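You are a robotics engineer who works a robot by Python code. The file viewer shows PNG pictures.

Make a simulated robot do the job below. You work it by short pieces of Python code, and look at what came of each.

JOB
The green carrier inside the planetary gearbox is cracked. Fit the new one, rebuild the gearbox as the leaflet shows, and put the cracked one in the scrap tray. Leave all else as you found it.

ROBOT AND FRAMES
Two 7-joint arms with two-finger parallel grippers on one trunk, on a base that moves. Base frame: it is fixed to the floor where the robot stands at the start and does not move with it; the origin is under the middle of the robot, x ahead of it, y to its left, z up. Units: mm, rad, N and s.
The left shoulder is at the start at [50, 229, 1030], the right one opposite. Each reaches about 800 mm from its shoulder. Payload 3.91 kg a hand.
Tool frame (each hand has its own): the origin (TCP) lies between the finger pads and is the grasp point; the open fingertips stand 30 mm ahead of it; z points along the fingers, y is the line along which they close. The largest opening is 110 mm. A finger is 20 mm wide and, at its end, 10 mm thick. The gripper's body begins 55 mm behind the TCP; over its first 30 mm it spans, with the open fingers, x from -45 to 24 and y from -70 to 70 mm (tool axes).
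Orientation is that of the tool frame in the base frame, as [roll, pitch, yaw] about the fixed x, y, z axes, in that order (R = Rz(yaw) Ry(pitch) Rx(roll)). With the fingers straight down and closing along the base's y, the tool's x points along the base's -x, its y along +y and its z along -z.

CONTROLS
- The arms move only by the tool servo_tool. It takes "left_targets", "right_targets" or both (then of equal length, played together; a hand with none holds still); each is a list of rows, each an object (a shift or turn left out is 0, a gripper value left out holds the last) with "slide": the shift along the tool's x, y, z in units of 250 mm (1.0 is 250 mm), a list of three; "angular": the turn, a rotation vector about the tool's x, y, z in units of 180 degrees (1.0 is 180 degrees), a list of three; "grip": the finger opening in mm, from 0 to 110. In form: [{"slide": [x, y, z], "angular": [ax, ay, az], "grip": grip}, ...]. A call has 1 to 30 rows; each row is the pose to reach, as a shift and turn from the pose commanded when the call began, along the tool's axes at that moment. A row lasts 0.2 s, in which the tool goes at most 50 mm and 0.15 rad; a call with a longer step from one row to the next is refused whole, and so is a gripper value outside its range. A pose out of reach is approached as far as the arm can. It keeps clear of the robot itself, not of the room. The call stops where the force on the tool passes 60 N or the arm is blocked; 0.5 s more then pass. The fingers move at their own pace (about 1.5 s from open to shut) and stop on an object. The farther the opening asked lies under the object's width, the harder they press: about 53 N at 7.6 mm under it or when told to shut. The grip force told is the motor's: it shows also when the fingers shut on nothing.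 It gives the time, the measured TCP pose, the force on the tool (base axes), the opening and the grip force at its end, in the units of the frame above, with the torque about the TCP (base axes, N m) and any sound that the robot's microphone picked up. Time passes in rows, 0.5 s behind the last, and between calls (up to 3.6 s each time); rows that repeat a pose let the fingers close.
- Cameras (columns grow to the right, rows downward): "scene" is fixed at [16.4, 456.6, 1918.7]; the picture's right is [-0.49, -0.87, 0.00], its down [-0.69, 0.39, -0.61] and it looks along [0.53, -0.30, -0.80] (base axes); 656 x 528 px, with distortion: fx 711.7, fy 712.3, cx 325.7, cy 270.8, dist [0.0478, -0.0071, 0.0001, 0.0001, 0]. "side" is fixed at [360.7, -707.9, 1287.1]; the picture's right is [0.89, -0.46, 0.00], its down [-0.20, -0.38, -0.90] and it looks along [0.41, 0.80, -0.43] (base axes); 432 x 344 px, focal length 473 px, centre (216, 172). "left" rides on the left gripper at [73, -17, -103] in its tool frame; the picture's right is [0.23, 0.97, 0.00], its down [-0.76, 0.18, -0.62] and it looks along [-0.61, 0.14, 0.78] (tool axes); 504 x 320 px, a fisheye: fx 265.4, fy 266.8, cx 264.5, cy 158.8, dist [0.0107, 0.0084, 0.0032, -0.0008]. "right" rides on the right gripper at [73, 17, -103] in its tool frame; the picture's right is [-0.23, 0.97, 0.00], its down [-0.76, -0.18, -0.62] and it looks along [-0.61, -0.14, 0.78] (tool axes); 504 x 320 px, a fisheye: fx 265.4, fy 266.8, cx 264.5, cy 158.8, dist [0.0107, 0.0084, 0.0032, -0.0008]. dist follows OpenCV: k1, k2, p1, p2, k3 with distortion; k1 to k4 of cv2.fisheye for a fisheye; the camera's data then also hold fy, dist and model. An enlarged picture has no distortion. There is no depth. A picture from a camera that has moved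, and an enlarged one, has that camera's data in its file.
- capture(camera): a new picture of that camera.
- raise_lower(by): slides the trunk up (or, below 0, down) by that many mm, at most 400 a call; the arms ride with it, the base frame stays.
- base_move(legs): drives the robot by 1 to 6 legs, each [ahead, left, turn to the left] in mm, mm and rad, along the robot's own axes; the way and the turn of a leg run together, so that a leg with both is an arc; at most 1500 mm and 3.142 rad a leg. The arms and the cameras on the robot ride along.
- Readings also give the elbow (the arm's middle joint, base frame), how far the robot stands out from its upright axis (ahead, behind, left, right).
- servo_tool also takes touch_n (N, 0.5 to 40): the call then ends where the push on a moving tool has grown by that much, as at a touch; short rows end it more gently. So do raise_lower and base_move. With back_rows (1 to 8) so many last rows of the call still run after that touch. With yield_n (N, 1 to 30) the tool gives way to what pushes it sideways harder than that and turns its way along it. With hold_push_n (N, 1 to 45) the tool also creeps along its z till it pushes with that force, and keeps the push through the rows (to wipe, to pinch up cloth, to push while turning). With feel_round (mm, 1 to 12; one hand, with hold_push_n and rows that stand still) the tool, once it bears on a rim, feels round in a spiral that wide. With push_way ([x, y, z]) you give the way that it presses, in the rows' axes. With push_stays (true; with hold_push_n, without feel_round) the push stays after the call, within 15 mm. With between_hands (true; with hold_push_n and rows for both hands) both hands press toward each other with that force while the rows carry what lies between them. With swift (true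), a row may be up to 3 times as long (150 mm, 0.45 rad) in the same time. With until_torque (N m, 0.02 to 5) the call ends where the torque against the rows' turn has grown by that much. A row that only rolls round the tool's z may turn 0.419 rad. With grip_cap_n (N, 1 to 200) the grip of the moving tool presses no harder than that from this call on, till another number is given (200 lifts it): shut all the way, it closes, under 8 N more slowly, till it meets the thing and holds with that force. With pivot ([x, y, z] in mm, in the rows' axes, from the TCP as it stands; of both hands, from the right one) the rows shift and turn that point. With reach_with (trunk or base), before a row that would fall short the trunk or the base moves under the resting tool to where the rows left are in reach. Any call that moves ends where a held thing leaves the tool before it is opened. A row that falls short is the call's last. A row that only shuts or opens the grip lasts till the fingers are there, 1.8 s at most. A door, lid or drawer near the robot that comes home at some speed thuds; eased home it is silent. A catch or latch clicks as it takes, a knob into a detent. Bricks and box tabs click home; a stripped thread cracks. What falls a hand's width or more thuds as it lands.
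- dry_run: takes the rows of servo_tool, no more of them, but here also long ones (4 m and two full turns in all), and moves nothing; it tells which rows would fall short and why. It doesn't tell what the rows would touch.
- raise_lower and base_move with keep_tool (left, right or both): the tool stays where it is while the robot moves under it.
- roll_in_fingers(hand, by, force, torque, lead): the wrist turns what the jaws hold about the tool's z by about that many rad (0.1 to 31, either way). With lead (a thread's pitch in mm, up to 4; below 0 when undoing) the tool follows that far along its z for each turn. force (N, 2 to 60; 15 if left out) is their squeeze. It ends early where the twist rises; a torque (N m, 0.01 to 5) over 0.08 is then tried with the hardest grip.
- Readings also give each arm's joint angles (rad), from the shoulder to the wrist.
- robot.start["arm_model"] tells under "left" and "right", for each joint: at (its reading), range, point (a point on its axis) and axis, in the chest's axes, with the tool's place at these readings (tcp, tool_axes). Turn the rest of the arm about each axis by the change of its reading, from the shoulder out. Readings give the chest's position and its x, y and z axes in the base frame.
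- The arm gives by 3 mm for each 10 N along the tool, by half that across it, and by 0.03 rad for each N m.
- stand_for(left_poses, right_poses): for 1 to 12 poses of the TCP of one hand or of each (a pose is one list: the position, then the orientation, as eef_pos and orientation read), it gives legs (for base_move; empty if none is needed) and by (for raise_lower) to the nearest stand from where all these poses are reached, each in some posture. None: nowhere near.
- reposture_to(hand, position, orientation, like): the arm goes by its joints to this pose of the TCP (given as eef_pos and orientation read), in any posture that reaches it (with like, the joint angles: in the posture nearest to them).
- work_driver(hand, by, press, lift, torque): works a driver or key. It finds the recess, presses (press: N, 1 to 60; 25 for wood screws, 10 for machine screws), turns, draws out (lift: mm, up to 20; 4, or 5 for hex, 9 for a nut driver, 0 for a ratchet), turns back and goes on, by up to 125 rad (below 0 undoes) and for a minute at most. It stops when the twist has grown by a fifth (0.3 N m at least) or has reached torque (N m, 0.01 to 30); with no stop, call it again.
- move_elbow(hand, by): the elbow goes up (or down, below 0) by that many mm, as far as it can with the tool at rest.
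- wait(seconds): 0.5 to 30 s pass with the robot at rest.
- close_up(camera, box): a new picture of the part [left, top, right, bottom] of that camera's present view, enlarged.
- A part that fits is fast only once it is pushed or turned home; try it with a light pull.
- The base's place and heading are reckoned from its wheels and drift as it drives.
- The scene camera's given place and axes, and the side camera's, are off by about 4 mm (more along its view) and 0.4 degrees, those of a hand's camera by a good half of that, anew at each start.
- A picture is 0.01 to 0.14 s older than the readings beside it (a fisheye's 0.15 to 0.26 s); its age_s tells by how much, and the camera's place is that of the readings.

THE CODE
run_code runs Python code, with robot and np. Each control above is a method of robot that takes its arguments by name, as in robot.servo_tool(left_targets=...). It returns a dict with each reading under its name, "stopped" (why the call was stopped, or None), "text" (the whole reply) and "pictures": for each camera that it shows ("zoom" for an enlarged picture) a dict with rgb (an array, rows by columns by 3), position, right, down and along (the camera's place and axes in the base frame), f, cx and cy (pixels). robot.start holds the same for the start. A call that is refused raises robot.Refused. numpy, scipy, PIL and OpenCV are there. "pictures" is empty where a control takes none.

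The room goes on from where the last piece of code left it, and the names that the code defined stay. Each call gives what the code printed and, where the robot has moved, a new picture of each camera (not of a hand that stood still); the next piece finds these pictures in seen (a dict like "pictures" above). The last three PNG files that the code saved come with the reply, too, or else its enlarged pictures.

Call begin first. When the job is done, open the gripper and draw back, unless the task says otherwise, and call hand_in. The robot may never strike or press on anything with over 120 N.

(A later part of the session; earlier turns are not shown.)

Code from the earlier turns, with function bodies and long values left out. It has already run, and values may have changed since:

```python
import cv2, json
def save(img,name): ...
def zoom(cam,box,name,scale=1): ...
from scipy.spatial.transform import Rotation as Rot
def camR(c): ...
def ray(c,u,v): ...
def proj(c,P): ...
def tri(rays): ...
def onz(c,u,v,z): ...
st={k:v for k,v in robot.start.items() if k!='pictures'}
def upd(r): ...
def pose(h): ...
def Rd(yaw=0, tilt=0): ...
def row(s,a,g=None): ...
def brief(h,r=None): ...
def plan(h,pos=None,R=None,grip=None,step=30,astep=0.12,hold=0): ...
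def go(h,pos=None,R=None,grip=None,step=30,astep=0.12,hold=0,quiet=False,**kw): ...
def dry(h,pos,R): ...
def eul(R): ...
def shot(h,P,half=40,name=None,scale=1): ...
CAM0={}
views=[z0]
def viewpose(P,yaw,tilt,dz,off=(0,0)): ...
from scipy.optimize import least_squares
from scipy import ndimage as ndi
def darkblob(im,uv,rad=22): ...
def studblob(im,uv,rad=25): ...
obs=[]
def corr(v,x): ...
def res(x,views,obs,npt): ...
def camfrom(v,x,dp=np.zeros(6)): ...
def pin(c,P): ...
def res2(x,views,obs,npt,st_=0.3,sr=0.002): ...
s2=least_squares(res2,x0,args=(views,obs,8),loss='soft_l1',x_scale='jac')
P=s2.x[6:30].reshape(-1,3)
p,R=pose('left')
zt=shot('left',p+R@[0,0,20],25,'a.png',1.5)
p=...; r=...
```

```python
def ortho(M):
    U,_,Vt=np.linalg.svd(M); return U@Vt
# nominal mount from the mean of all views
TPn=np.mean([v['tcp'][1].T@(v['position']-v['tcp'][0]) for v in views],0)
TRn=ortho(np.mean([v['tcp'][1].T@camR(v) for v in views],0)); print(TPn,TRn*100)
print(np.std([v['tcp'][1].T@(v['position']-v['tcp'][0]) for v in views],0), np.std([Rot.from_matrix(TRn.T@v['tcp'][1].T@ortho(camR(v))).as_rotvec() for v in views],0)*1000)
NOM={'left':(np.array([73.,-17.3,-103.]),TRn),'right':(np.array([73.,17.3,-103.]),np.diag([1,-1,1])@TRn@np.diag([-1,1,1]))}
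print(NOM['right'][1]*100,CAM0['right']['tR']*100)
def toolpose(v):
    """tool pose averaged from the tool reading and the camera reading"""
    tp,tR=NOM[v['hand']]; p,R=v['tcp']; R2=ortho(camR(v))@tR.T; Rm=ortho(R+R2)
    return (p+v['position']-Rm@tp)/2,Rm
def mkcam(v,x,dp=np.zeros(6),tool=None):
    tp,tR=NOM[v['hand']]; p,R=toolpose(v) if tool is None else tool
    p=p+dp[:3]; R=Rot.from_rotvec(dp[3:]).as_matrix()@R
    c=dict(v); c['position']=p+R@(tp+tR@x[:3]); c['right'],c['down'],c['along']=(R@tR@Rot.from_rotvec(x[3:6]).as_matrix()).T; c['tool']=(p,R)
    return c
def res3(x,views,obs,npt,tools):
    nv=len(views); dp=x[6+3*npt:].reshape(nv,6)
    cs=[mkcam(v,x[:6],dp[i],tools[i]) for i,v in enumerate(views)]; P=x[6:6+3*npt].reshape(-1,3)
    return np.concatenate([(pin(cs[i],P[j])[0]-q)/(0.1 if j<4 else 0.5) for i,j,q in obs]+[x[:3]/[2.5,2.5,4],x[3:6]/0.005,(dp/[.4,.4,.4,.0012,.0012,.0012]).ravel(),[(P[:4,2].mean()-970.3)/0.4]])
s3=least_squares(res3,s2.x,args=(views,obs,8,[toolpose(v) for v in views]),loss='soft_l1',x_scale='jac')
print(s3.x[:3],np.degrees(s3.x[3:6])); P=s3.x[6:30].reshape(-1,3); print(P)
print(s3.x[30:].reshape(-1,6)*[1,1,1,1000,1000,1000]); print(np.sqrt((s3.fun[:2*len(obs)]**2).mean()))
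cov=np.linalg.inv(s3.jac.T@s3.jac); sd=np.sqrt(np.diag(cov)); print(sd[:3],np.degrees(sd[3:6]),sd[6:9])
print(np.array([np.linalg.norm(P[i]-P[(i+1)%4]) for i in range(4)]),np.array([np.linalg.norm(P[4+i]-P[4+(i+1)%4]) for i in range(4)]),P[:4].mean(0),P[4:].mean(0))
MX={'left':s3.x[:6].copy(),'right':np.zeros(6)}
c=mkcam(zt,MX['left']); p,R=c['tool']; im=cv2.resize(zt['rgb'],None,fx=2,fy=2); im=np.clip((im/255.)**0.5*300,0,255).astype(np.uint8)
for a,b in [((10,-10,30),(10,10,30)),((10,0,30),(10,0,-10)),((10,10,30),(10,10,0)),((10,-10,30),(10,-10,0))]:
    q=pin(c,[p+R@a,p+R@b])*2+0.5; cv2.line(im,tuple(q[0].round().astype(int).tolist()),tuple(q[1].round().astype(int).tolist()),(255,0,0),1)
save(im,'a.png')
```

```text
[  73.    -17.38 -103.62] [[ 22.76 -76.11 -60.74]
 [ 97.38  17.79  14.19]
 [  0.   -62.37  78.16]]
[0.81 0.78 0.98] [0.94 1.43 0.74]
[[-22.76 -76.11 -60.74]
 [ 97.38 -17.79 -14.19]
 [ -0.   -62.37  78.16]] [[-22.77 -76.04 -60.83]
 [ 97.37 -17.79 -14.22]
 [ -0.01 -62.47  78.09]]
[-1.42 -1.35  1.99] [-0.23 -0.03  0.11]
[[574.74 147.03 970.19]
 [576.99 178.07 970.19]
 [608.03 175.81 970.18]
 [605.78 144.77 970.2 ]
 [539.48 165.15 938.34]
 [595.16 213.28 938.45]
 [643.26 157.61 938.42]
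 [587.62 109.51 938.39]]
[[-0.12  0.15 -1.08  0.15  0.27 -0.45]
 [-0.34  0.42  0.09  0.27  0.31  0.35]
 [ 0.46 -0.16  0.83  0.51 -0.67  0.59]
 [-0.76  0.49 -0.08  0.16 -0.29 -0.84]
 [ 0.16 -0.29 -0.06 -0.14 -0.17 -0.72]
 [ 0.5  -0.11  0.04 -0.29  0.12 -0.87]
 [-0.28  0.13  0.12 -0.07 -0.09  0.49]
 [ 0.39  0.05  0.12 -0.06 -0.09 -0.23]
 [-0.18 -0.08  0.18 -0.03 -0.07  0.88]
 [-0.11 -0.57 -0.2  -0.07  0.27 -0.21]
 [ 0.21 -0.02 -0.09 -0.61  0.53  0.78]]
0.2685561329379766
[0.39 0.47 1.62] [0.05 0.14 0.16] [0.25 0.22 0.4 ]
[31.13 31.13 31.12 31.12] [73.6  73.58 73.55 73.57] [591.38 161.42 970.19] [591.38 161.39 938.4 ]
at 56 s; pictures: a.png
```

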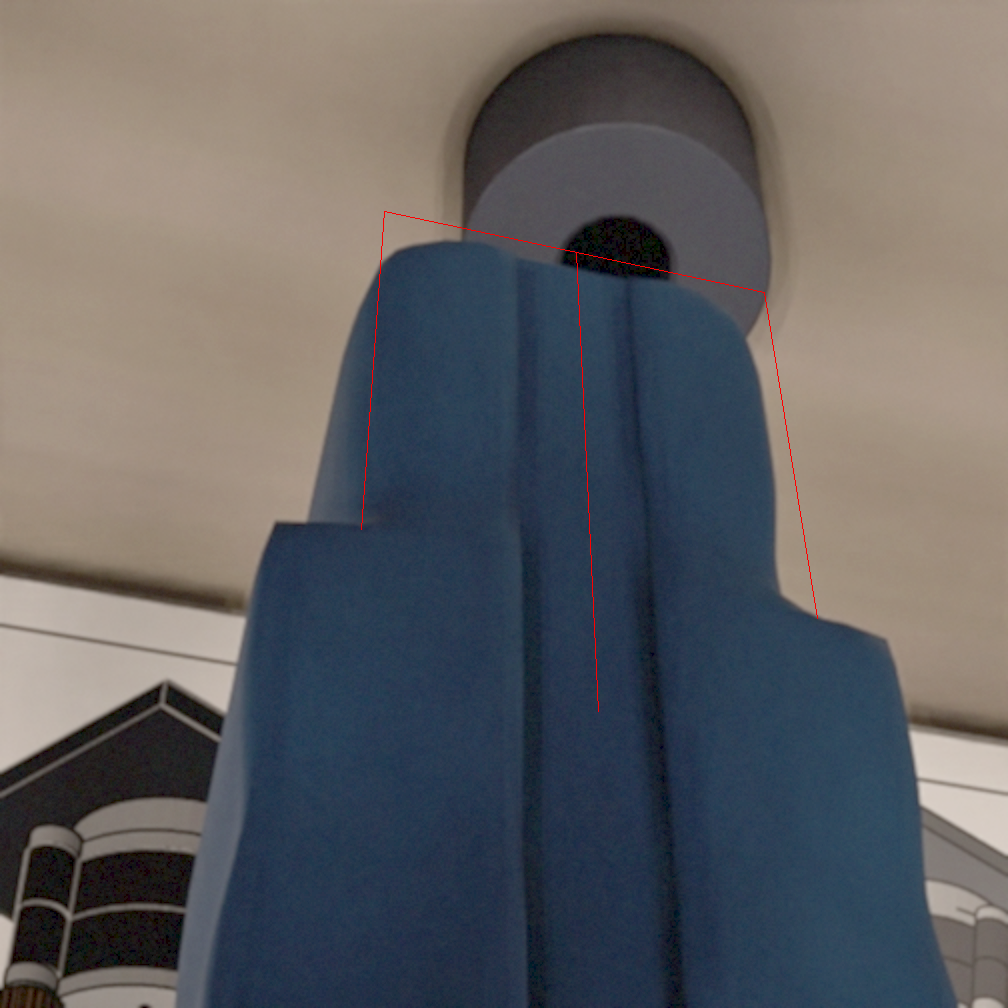

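```python
GC=np.array([591.38,161.40]); PM=P.copy(); TZ=820.3
def locate(v,pts,uvs,sig=0.2):
    """true tool pose from known points in a picture"""
    tl=toolpose(v); pts=np.array(pts); uvs=np.array(uvs); sig=np.array(sig,float).reshape(-1,1)
    f=lambda d: np.r_[((pin(mkcam(v,MX[v['hand']],d,tl),pts)-uvs)/sig).ravel(),d/[.6,.6,.6,.0012,.0012,.0012]]
    s=least_squares(f,np.zeros(6),x_scale=[1,1,1,.002,.002,.002]); c=mkcam(v,MX[v['hand']],s.x,tl); c['rms']=float(np.sqrt(((pin(c,pts)-uvs)**2).mean())); return c
def loc_motor(h='left'):
    v=shot(h,[*GC,955],72); c=mkcam(v,MX[h]); uv=pin(c,PM); pts=[];q=[];sg=[]
    for j in range(8):
        b=(darkblob if j<4 else studblob)(v['rgb'],uv[j],15)
        if b is not None: pts.append(PM[j]); q.append(b); sg.append(0.1 if j<4 else 0.5)
    return locate(v,pts,q,sg)
cmd={}
def mv(h,pos=None,R=None,grip=None,step=30,astep=0.12,hold=0,quiet=False,tail=None,**kw):
    """move by the tracked commanded pose"""
    for it in range(8):
        p0,R0=cmd[h]
        s=np.zeros(3) if pos is None else R0.T@(np.array(pos,float)-p0)
        a=np.zeros(3) if R is None else Rot.from_matrix(R0.T@R).as_rotvec()
        n=int(max(1,np.ceil(np.linalg.norm(s)/step-1e-6),np.ceil(np.linalg.norm(a)/astep-1e-6)))
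        m=min(n,30-hold)
        rows=[row(s*(i+1)/n,a*(i+1)/n,grip) for i in range(m)]
        if m==n: rows+=[rows[-1]]*hold
        pm0,Rm0=pose(h)
        r=upd(robot.servo_tool(**{h+'_targets':rows},**kw))
        fr=m/n
        if r['stopped']:
            pm,Rm=pose(h)
            if np.linalg.norm(s)>0.5 and np.linalg.norm(s)>np.linalg.norm(a)*50: fr=float(np.clip((R0.T@(pm-p0))@s/(s@s),-0.2,fr))
            elif np.linalg.norm(a)>1e-3: fr=float(np.clip(Rot.from_matrix(R0.T@Rm).as_rotvec()@a/(a@a),-0.2,fr))
        cmd[h]=(p0+R0@s*fr,R0@Rot.from_rotvec(a*fr).as_matrix())
        if m==n or r['stopped']: break
    if not quiet: brief(h)
    return r
def sync(h,pos,R):
    r=upd(robot.reposture_to(hand=h,position=[float(x) for x in pos],orientation=eul(R),like=st[h+'_joint angles']))
    cmd[h]=(np.array(pos,float),R.copy()); brief(h); return r
def err(h,c):
    p,R=c['tool']; print('  true-cmd',p-cmd[h][0],Rot.from_matrix(R@cmd[h][1].T).as_rotvec()*1000,'read-cmd',pose(h)[0]-cmd[h][0],'rms %.2f'%c['rms'])
r=sync('left',[580,161,1045],Rd(10)); print(r['text'][-200:])
err('left',loc_motor())
for d in [(0.5,0,0),(0.5,0,0),(1,0,0),(-1,0,0),(-1,0,0),(0,1,0),(0,1,0),(0,-1,0),(0,-1,0),(0,0,-10),(0,0,-10),(0,0,-10),(0,0,30)]:
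    mv('left',cmd['left'][0]+d,hold=3,quiet=True,step=5); print(d,end=''); err('left',loc_motor())
```

```text
left t=56 p [ 580.4  160.7 1046.3] yaw 9.8 z [  -0.37   -0.22 -100.  ] F [ 0.3  0.4 -0.5] T [0.   0.   0.01] w 109.8 gf 0.1 | stop: None

robot x, y, heading: [194.4, 4.5, 0.189]
stands out: [451.0, 295.0, 432.0, 550.0]
chest position: [196.6, 4.0, 1175.1]
chest axes: [[0.9833, 0.1818, 0.0], [-0.1818, 0.9833, -0.0001], [0.0, 0.0, 1.0]]
  true-cmd [ 0.22  0.65 -0.18] [ 0.32  2.71 -3.51] read-cmd [ 0.4 -0.3  1.3] rms 0.21
(0.5, 0, 0)  true-cmd [-0.53  0.56 -0.06] [ 0.22  2.33 -4.15] read-cmd [-0.7  0.8  0.1] rms 0.27
(0.5, 0, 0)  true-cmd [-0.08  0.24 -1.08] [ 0.38  3.12 -3.65] read-cmd [ 0.2 -0.2 -1.2] rms 0.20
(1, 0, 0)  true-cmd [ 0.11  0.52 -0.02] [ 0.28  2.21 -4.01] read-cmd [-0.4 -0.3  0.7] rms 0.07
(-1, 0, 0)  true-cmd [-0.39  0.72  0.02] [ 0.52  2.41 -3.5 ] read-cmd [0.7 0.9 0.9] rms 0.23
(-1, 0, 0)  true-cmd [-0.79  0.4  -0.03] [ 0.57  2.69 -3.84] read-cmd [-0.8  0.1  0.6] rms 0.26
(0, 1, 0)  true-cmd [-0.29  0.36 -0.08] [ 0.25  1.93 -3.81] read-cmd [-0.2 -0.6 -0.1] rms 0.33
(0, 1, 0)  true-cmd [-0.64  0.7  -0.1 ] [ 0.55  3.22 -3.97] read-cmd [-0.6  0.1 -0.7] rms 0.17
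(0, -1, 0)  true-cmd [-0.28  0.49 -0.16] [ 0.37  2.7  -3.3 ] read-cmd [ 1.3 -0.2 -1.1] rms 0.10
(0, -1, 0)  true-cmd [-0.84  0.47 -0.1 ] [ 0.27  2.54 -3.51] read-cmd [ 0.   0.3 -0.1] rms 0.07
(0, 0, -10)  true-cmd [-0.26  0.14 -0.43] [ 0.06  2.72 -4.14] read-cmd [-0.2  1.1 -0.5] rms 0.22
(0, 0, -10)  true-cmd [-0.55  0.17 -0.55] [ 0.52  3.19 -4.25] read-cmd [ 0.7 -0.2  0.3] rms 0.26
(0, 0, -10)  true-cmd [-0.38  0.02 -0.63] [ 0.68  3.46 -3.64] read-cmd [-0.2 -1.   0.7] rms 0.19
(0, 0, 30)  true-cmd [-0.91 -0.24 -0.36] [ 0.56  2.71 -3.68] read-cmd [-0.8  0.2 -0.1] rms 0.23
at 70 s; pictures: scene, left, side, 102_zoom.png, 104_zoom.png, 106_zoom.png
```

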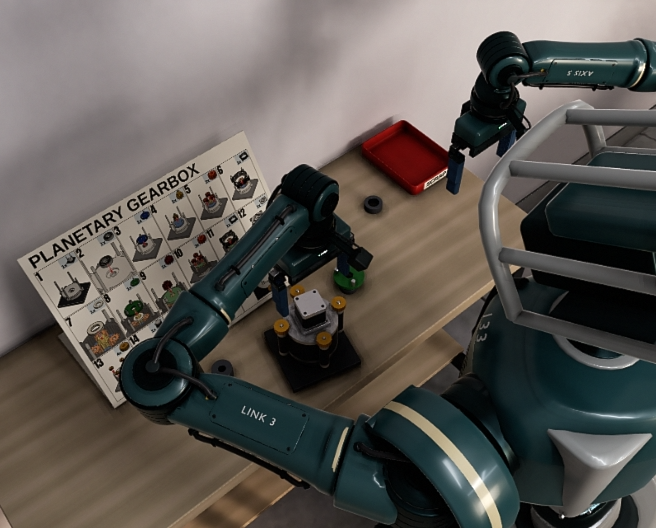

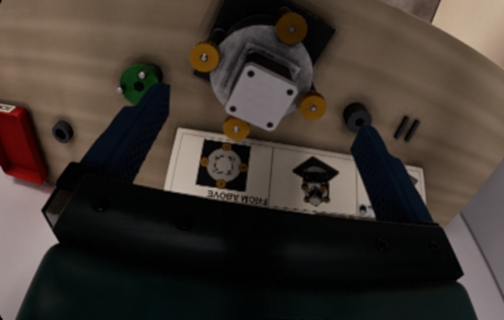

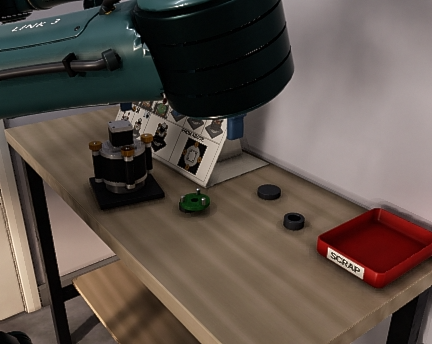

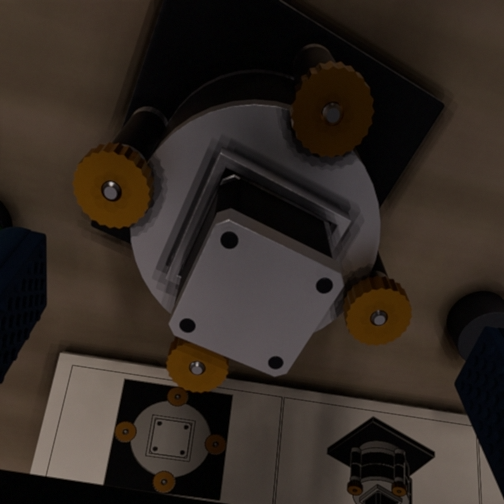

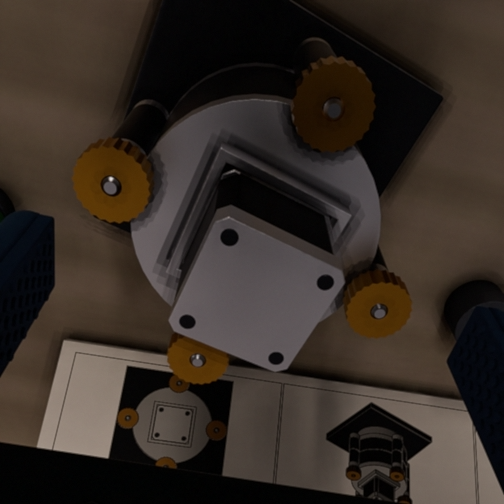

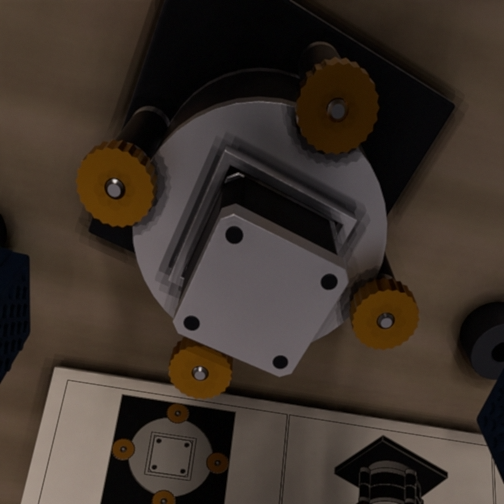

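```python
def gam(im,g=0.6,k=None):
    a=(np.asarray(im)/255.)**g; k=k or 1/max(np.percentile(a,99.5),1e-3); return np.clip(a*k*255,0,255).astype(np.uint8)
def rect(c,cen,z,half=40,ppm=10,grid=10,g=0.6):
    """top view of plane z; picture up = +x, picture left = +y"""
    n=int(2*half*ppm); a=(np.arange(n)+0.5)/ppm-half
    X=cen[0]-a[:,None]+0*a[None]; Y=cen[1]-a[None]+0*a[:,None]
    q=pin(c,np.c_[X.ravel(),Y.ravel(),np.full(n*n,z)]).reshape(n,n,2).astype(np.float32)
    im=cv2.remap(np.asarray(c['rgb']),q[...,0],q[...,1],cv2.INTER_CUBIC); im=gam(im,g)
    if grid:
        for t in np.arange(-(half//grid)*grid,half+1e-6,grid):
            for s in np.arange(-(half//grid)*grid,half+1e-6,grid):
                cv2.drawMarker(im,(int((half+t)*ppm),int((half+s)*ppm)),(0,255,255) if (t or s) else (255,0,255),0,5 if (t or s) else 14)
    return im
def draw(im,c,pts,col=(255,0,0),sc=1,closed=False):
    q=(pin(c,pts)+0.5)*sc-0.5; cv2.polylines(im,[(q*16).round().astype(np.int32)],closed,col,1,cv2.LINE_AA,4)
def circ(cen,r,z,n=72):
    t=np.linspace(0,2*np.pi,n+1); return np.c_[cen[0]+r*np.cos(t),cen[1]+r*np.sin(t),np.full(n+1,z)]
def fitcirc(cs,cen,r,z,w=2.0,sign=0,free=(1,1,1,1),ch=None,iters=4,n=90,mask=None,verbose=True,minstr=0.3):
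    """fit a level circle (x,y,r,z) to edges in cameras cs. sign +1: brighter outside"""
    x=np.array([cen[0],cen[1],r,z],float); free=np.array(free,bool); t=np.arange(n)*2*np.pi/n
    for it in range(iters):
        E=[]
        for k,c in enumerate(cs):
            a=np.asarray(c['rgb']).astype(np.float32); g=np.log(a.mean(2)+8) if ch is None else ch(a)
            g=cv2.GaussianBlur(g.astype(np.float32),(0,0),0.8); ww=w if it<2 else w*0.5
            d=np.linspace(-ww,ww,41); rr=x[2]+d[None]
            Q=np.c_[(x[0]+rr*np.cos(t)[:,None]).ravel(),(x[1]+rr*np.sin(t)[:,None]).ravel(),np.full(n*41,x[3])]
            q=pin(c,Q); v=ndi.map_coordinates(g,[q[:,1],q[:,0]],order=1,cval=np.nan).reshape(n,41); q=q.reshape(n,41,2)
            gr=np.gradient(v,axis=1); gr=np.abs(gr) if sign==0 else gr*sign
            ok=~np.isnan(gr).any(1); gr=np.nan_to_num(gr); j=gr.argmax(1); s=gr.max(1)
            ok&=(j>0)&(j<40)
            if mask is not None: ok&=mask(k,np.degrees(t))
            if ok.sum()<5: continue
            ok&=s>minstr*np.percentile(s[ok],75)
            E.append((c,q[np.arange(n),j][ok]))
        def f(y):
            xx=x.copy(); xx[free]=y; out=[]
            for c,q in E:
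                dd=np.c_[(q[:,0]-c['cx'])/c['f'],(q[:,1]-c['cy'])/c['f'],np.ones(len(q))]@camR(c).T
                pp=c['position']+dd*((xx[3]-c['position'][2])/dd[:,2:]); out.append(np.hypot(pp[:,0]-xx[0],pp[:,1]-xx[1])-xx[2])
            return np.concatenate(out)
        s=least_squares(f,x[free],loss='cauchy',f_scale=0.15); x[free]=s.x
    if verbose: print('circle',x,'n',len(s.fun),'inl %.2f'%(np.abs(s.fun)<0.3).mean())
    return x
def look(P,half=40,h='left'):
    return mkcam(shot(h,P,half),MX[h])
CV=[mkcam(v,MX['left'],s3.x[30:].reshape(-1,6)[i]) for i,v in enumerate(views)]
cov_c=fitcirc(CV,GC,46,927,w=3)
for j in range(4): fitcirc(CV,PM[4+j],12,937,w=1.5,ch=lambda a:(a[...,0]-a[...,2])/(a[...,0]+10),sign=-1)
A=rect(CV[3],GC,cov_c[3],65,6); B=rect(CV[3],GC,970.2,65,6)
save(np.hstack([A,B]),'a.png')
pv=[]
for pos,yaw in [([600,305,960],10),([620,345,960],-80)]:
    mv('left',[pos[0],pos[1],1045],Rd(yaw),quiet=True); mv('left',pos,Rd(yaw),hold=3); pv.append(look([622,316,840],35))
save(np.hstack([gam(c['rgb']) for c in pv]),'b.png')
```

```text
circle [591.35 161.37  46.12 921.82] n 555 inl 0.76
circle [539.52 165.16  12.67 936.15] n 749 inl 0.59
circle [595.24 213.23  12.48 936.07] n 762 inl 0.62
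circle [643.03 157.74  12.57 936.68] n 712 inl 0.60
circle [587.69 109.62  12.48 936.25] n 755 inl 0.67
left t=72 p [600.6 304.9 960.4] yaw 9.8 z [  -0.17   -0.19 -100.  ] F [ 1.1  0.1 -0.8] T [-0.02 -0.02  0.02] w 109.8 gf 0.0 | stop: None
left t=77 p [620.7 345.6 960.9] yaw -80.2 z [   0.17   -0.07 -100.  ] F [-0.1  0.7 -0.1] T [-0.02  0.   -0.01] w 109.8 gf 0.1 | stop: None
at 77 s; pictures: scene, left, side, a.png, b.png
```

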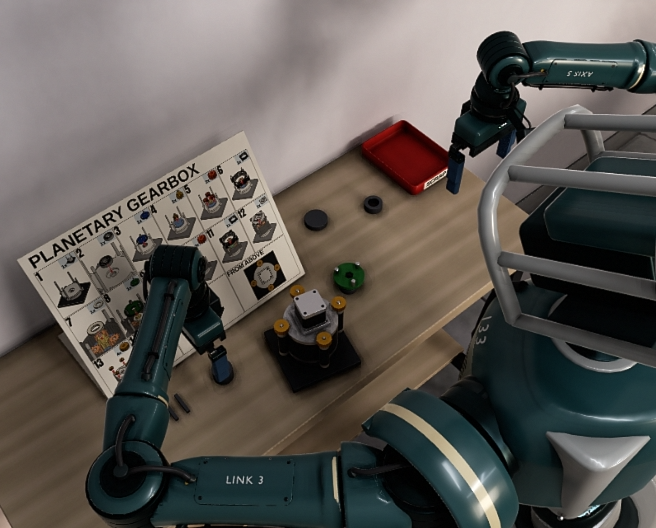

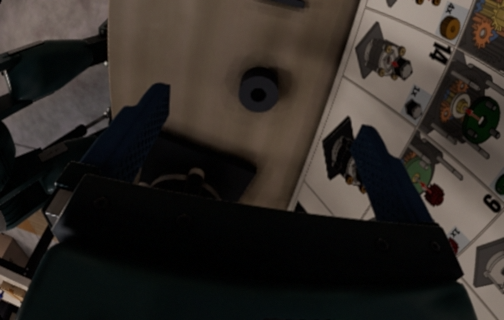

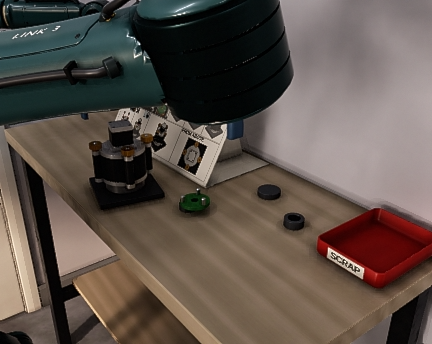

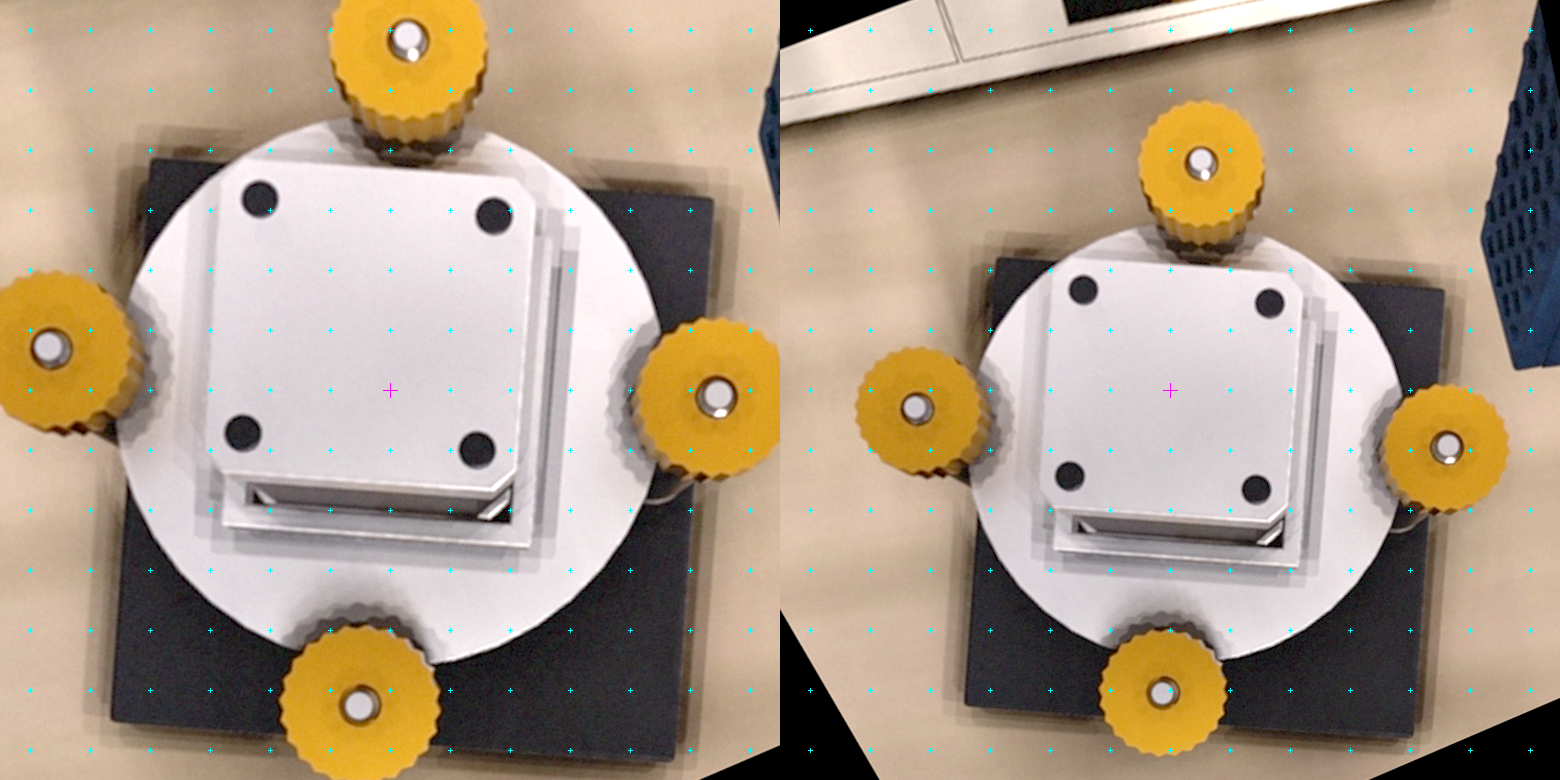

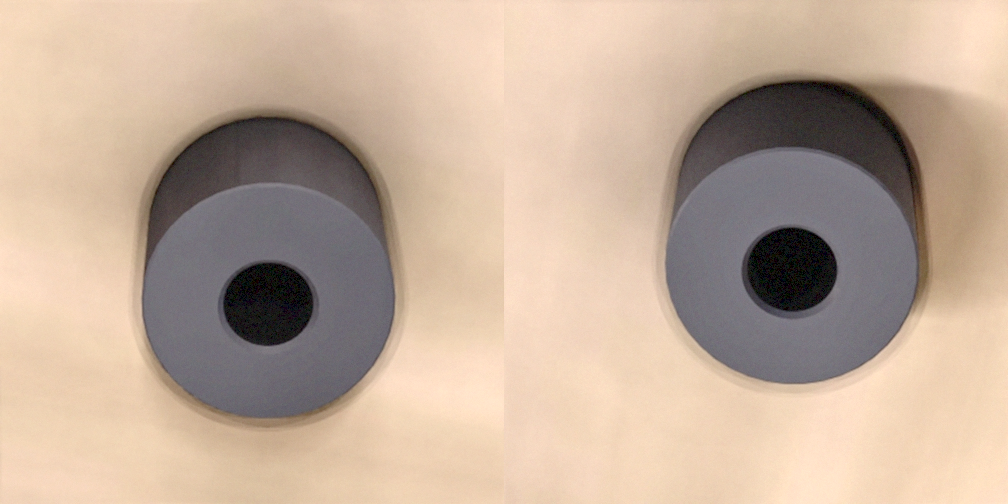

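```python
q,e=tri([ray(pv[0],268.5,303.5),ray(pv[1],792-504,269)]); print(q,e)
PUCK=fitcirc(pv,q,16.5,q[2],w=2); fitcirc(pv,q,5.7,q[2],w=1.0,sign=1)
mv('left',[620,320,1050],Rd(-30),quiet=True)
nv=[]
for pos,yaw in [([680,10,1050],-10),([680,20,950],-10),([700,5,950],70)]:
    mv('left',pos,Rd(yaw),hold=3)
    if pos[2]<1000: nv.append(look([700,23,840],45))
save(np.hstack([gam(c['rgb']) for c in nv]),'b.png')
```

```text
[624.81 319.04 846.29] [0.29, 0.29]
circle [624.58 319.1   17.91 846.76] n 169 inl 0.59
circle [624.52 319.19   6.34 846.57] n 135 inl 0.85
left t=82 p [ 677.4   10.2 1049.7] yaw -9.9 z [  -0.24   -0.22 -100.  ] F [-0.3  0.7  0.6] T [0.01 0.02 0.02] w 109.8 gf 0.0 | stop: None
left t=84 p [679.4  18.4 949.9] yaw -10.0 z [  -0.24   -0.22 -100.  ] F [ 0.5  0.3 -0.1] T [0.01 0.01 0.  ] w 109.8 gf 0.1 | stop: None
left t=87 p [699.5   4.7 949.6] yaw 70.0 z [  -0.35   -0.19 -100.  ] F [ 0.1  0.1 -0.8] T [-0.03 -0.01  0.01] w 109.8 gf 0.0 | stop: None
at 87 s; pictures: scene, left, side, b.png
```

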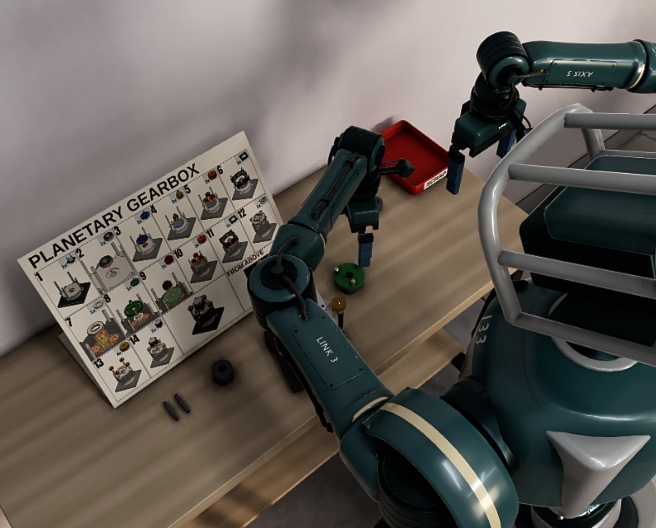

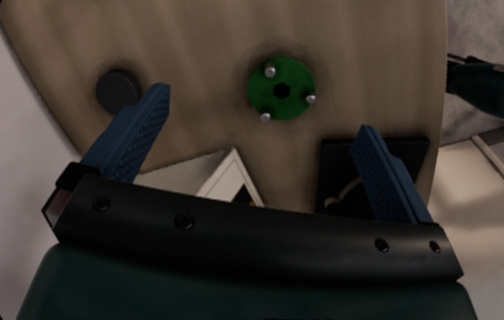

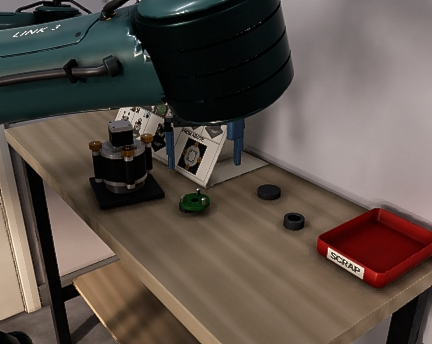

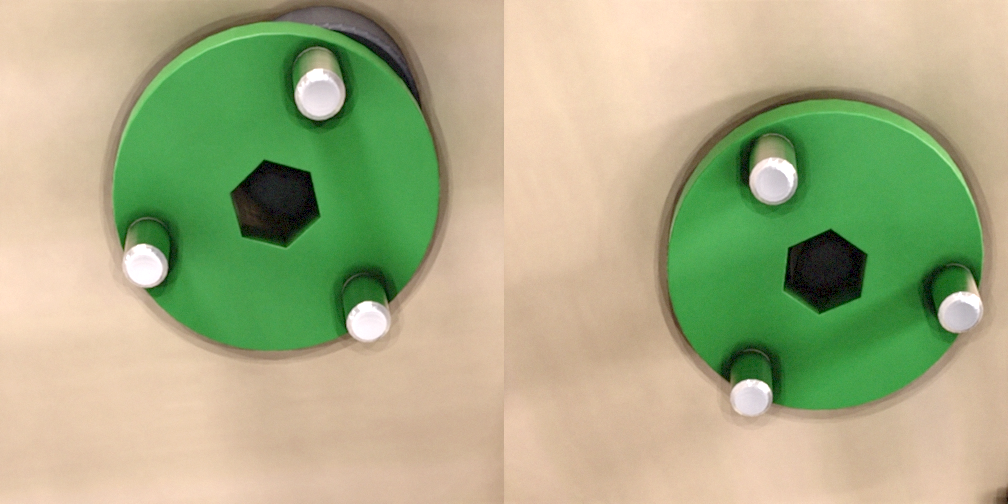

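```python
a=[(320,96),(145,266),(368,321)]; b=[(960-504,313),(773-504,182),(751-504,398)]
pins=[]
for i in range(3):
    best=min([(tri([ray(nv[0],*a[i]),ray(nv[1],*b[j])]),j) for j in range(3)],key=lambda t:t[0][1][0]+abs(t[0][0][2]-848)*0.2); print(best); pins.append(best[0][0])
pins=np.array(pins); print(pins.mean(0),[np.linalg.norm(pins[i]-pins[i-1]) for i in range(3)])
ha=[(268,160),(311,170),(321,214),(287,248),(241,239),(231,194)]; hb=[(831,229),(865,249),(862,295),(821,314),(784,292),(790,248)]
for sft in range(6):
    T=[tri([ray(nv[0],*ha[i]),ray(nv[1],hb[(i+sft)%6][0]-504,hb[(i+sft)%6][1])]) for i in range(6)]
    if np.mean([t[1][0] for t in T])<0.7: print(sft,np.array([t[0] for t in T]),[t[1][0] for t in T])
zoom('side',[165,178,225,226],'a.png',2)
```

```text
((array([665.04,  30.81, 851.12]), [0.22, 0.22]), 0)
((array([695.95,   2.93, 850.91]), [0.32, 0.32]), 1)
((array([704.51,  43.6 , 850.86]), [0.31, 0.31]), 2)
[688.5   25.78 850.96] [np.float64(41.49508794483778), np.float64(41.6226354935823), np.float64(41.5683687027756)]
1 [[680.85  23.58 836.09]
 [681.83  31.55 838.01]
 [689.81  34.22 838.36]
 [696.39  28.52 839.01]
 [694.53  19.74 839.97]
 [686.7   17.52 838.73]] [0.28, 0.08, 0.23, 0.24, 0.05, 0.11]
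at 87 s; pictures: a.png
```

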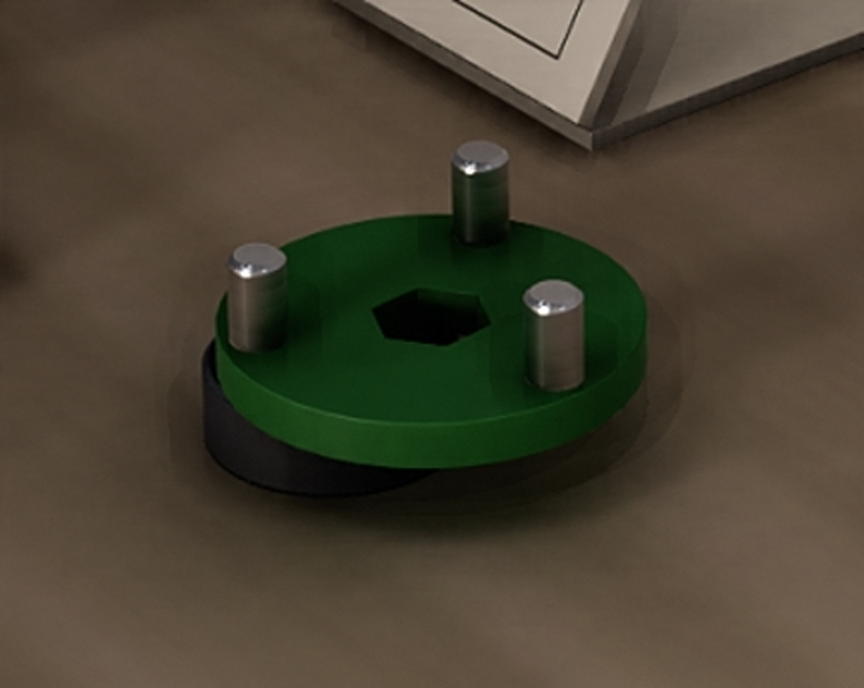

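```python
NEWC=pins.copy()
mv('left',[680,30,1060],Rd(10),quiet=True)
cmd['right']=(pose('right')[0],Rd(10.3))
print(dry('right',[420,-300,860],Rd(10)))
mv('right',[420,-280,1080],Rd(10)); mv('right',[410,-300,860],Rd(10),hold=2); print(st['right_elbow'])
mv('left',[560,300,1060],Rd(-4.15),hold=2)
ref_side=zoom('side',[85,115,170,212],'a.png',2.5)
ref_scene=zoom('scene',[255,280,370,400],'b.png',1.5)
```

```text
right hand would fall short: row 1 (row 1: joint 4 at its end (1 is at the shoulder); short by 157.0 mm and 0.0 rad; the last pose is in reach with the trunk moved by 50.0 mm; with reach_with the robot looks for a place from which the rows are in reach)
right t=90 p [ 483.3 -243.8 1086.4] yaw 10.3 z [  -0.05   -0.27 -100.  ] F [-0.2 -0.3 -0.7] T [-0.01 -0.04  0.01] w 109.9 gf 0.0 | stop: None
right t=91 p [ 484.7 -245.5 1086.3] yaw 10.3 z [  -0.23   -0.41 -100.  ] F [0.4 0.  0. ] T [ 0.01  0.   -0.01] w 109.9 gf 0.0 | stop: None
[376.2, -509.4, 1188.7]
left t=93 p [ 561.1  298.4 1060.4] yaw -4.2 z [   0.37   -0.49 -100.  ] F [ 0.8 -0.2 -0.7] T [-0.01  0.02  0.01] w 109.8 gf 0.0 | stop: None
at 93 s; pictures: scene, right, left, side, a.png, b.png
```

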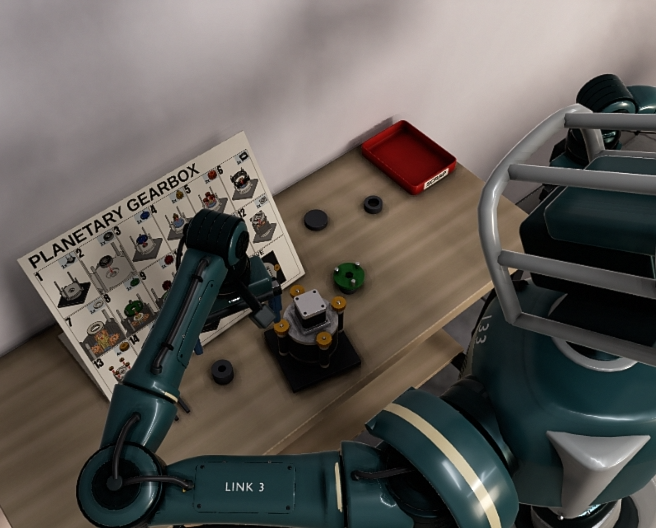

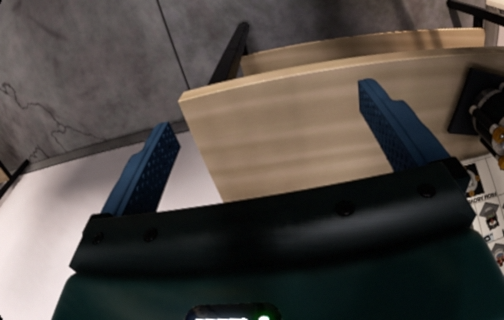

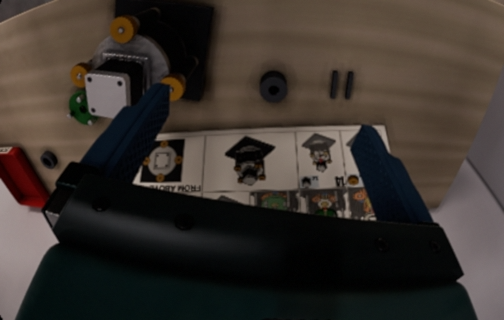

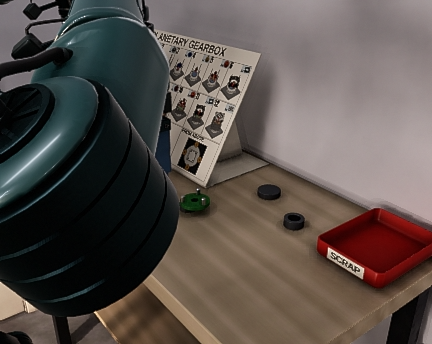

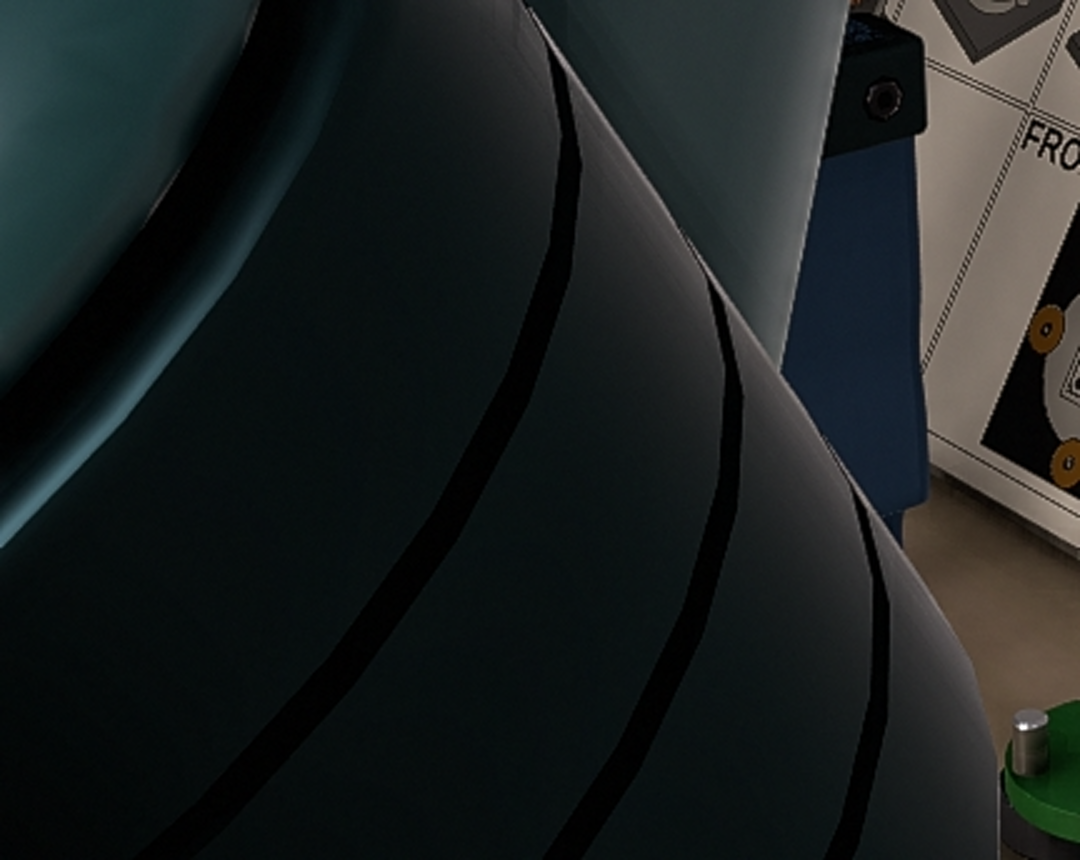

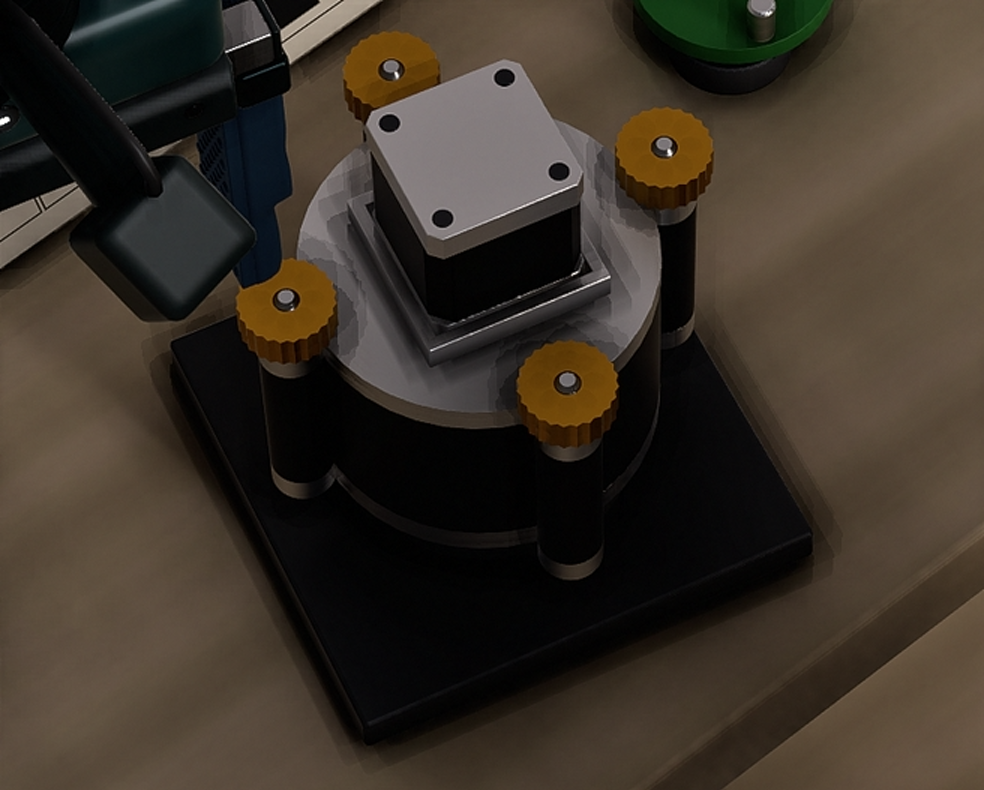

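```python
for pos,R in [([440,-330,700],Rd(10,-30)),([400,-340,650],Rd(10,0)),([380,-340,600],Rd(10,-20)),([480,-330,800],Rd(10,-60))]:
    print(pos,dry('right',pos,R))
```

```text
[440, -330, 700] right hand would fall short: row 1 (row 1: joint 4 at its end (1 is at the shoulder); short by 394.0 mm and 0.524 rad; another posture of the arm reaches the last pose; with reach_with the robot looks for a place from which the rows are in reach)
[400, -340, 650] right hand would fall short: row 1 (row 1: joint 4 at its end (1 is at the shoulder); short by 450.0 mm and 0.0 rad; another posture of the arm reaches the last pose; with reach_with the robot looks for a place from which the rows are in reach)
[380, -340, 600] right hand would fall short: row 1 (row 1: joint 4 at its end (1 is at the shoulder); short by 503.0 mm and 0.349 rad; another posture of the arm reaches the last pose; with reach_with the robot looks for a place from which the rows are in reach)
[480, -330, 800] right hand would fall short: row 1 (row 1: joint 4 at its end (1 is at the shoulder); short by 295.0 mm and 1.047 rad; another posture of the arm reaches the last pose; with reach_with the robot looks for a place from which the rows are in reach)
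at 93 s; pictures: scene, side
```

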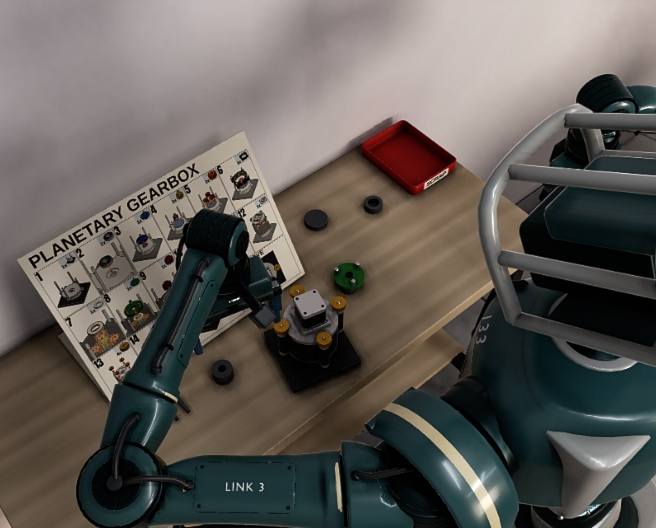

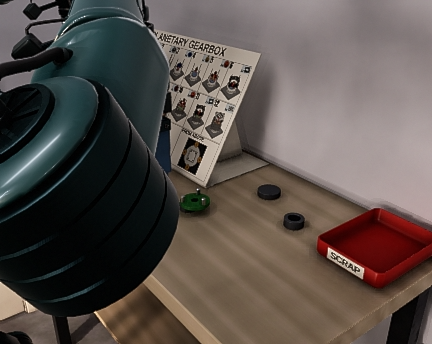

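```python
cmd['right']=(pose('right')[0],Rd(10.3))
def drypath(h,pts):
    p0,R0=pose(h); rows=[row(R0.T@(np.array(p,float)-p0),Rot.from_matrix(R0.T@R).as_rotvec()) for p,R in pts]
    return robot.dry_run(**{h+'_targets':rows})['text']
pts=[([480,-380,1086],Rd(10)),([430,-440,1000],Rd(10)),([410,-420,800],Rd(10)),([390,-350,620],Rd(10))]
t=drypath('right',pts); print(t)
if 'every row' in t:
    for p,R in pts: mv('right',p,R); print(st['right_elbow'])
    ref_side=zoom('side',[85,115,170,212],'a.png',2.5)
```

```text
right hand would fall short: row 2, 3 (row 2: joint 6, 7 at its end (1 is at the shoulder); short by 20.0 mm and 0.0 rad; another posture of the arm reaches the last pose; with reach_with the robot looks for a place from which the rows are in reach)
at 93 s; pictures: scene, side
```

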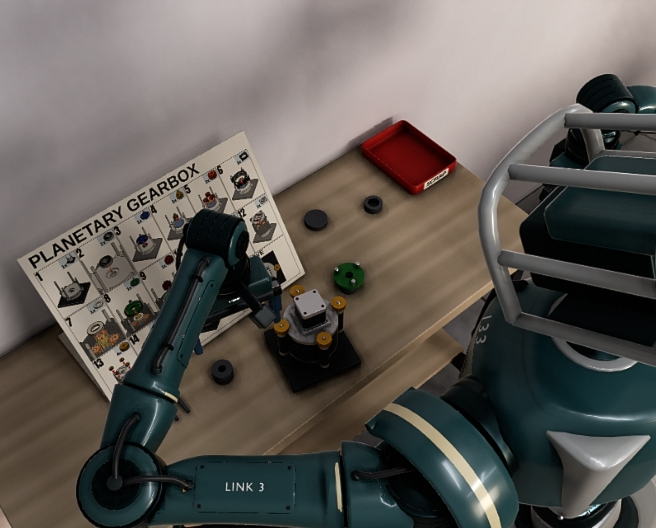

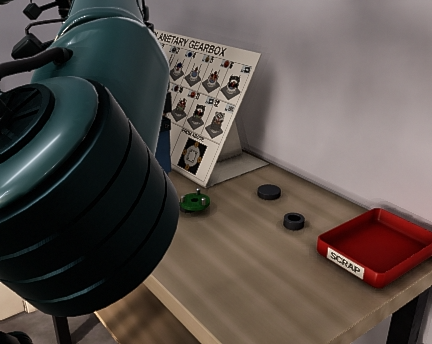

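```python
for yw in(-30,-50,40):
    pts=[([500,-380,1070],Rd((10+yw)/2)),([440,-450,980],Rd(yw)),([410,-420,800],Rd(yw)),([390,-350,620],Rd(yw))]
    t=drypath('right',pts); print(yw,t)
    if 'every row' in t:
        for p,R in pts: mv('right',p,R); print(st['right_elbow'])
        ref_side=zoom('side',[85,115,170,212],'a.png',2.5); break
```

```text
-30 every row is in reach
right t=95 p [ 497.9 -379.6 1071.6] yaw -10.2 z [ -1.    -0.49 -99.99] F [ 1.1 -0.6  0.6] T [ 0.   -0.01 -0.01] w 109.9 gf 0.2 | stop: None
[258.9, -522.0, 1148.6]
right t=96 p [ 436.3 -449.1  980.8] yaw -29.9 z [  -0.92    0.   -100.  ] F [ 0.5  0.1 -0.5] T [-0.02  0.03 -0.02] w 109.9 gf 0.1 | stop: None
[139.4, -489.5, 1172.5]
right t=98 p [ 405.3 -419.   800.1] yaw -29.9 z [ -1.02  -0.17 -99.99] F [0.  0.2 0.7] T [ 0.02 -0.01 -0.02] w 109.9 gf 0.1 | stop: None
[166.4, -498.6, 1148.9]
right t=100 p [ 386.  -349.6  621.3] yaw -30.1 z [  -0.5    -0.47 -100.  ] F [-0.5 -0.3  0. ] T [0.01 0.02 0.  ] w 109.9 gf 0.1 | stop: None
[401.8, -489.5, 1076.2]
at 100 s; pictures: scene, right, side, a.png
```

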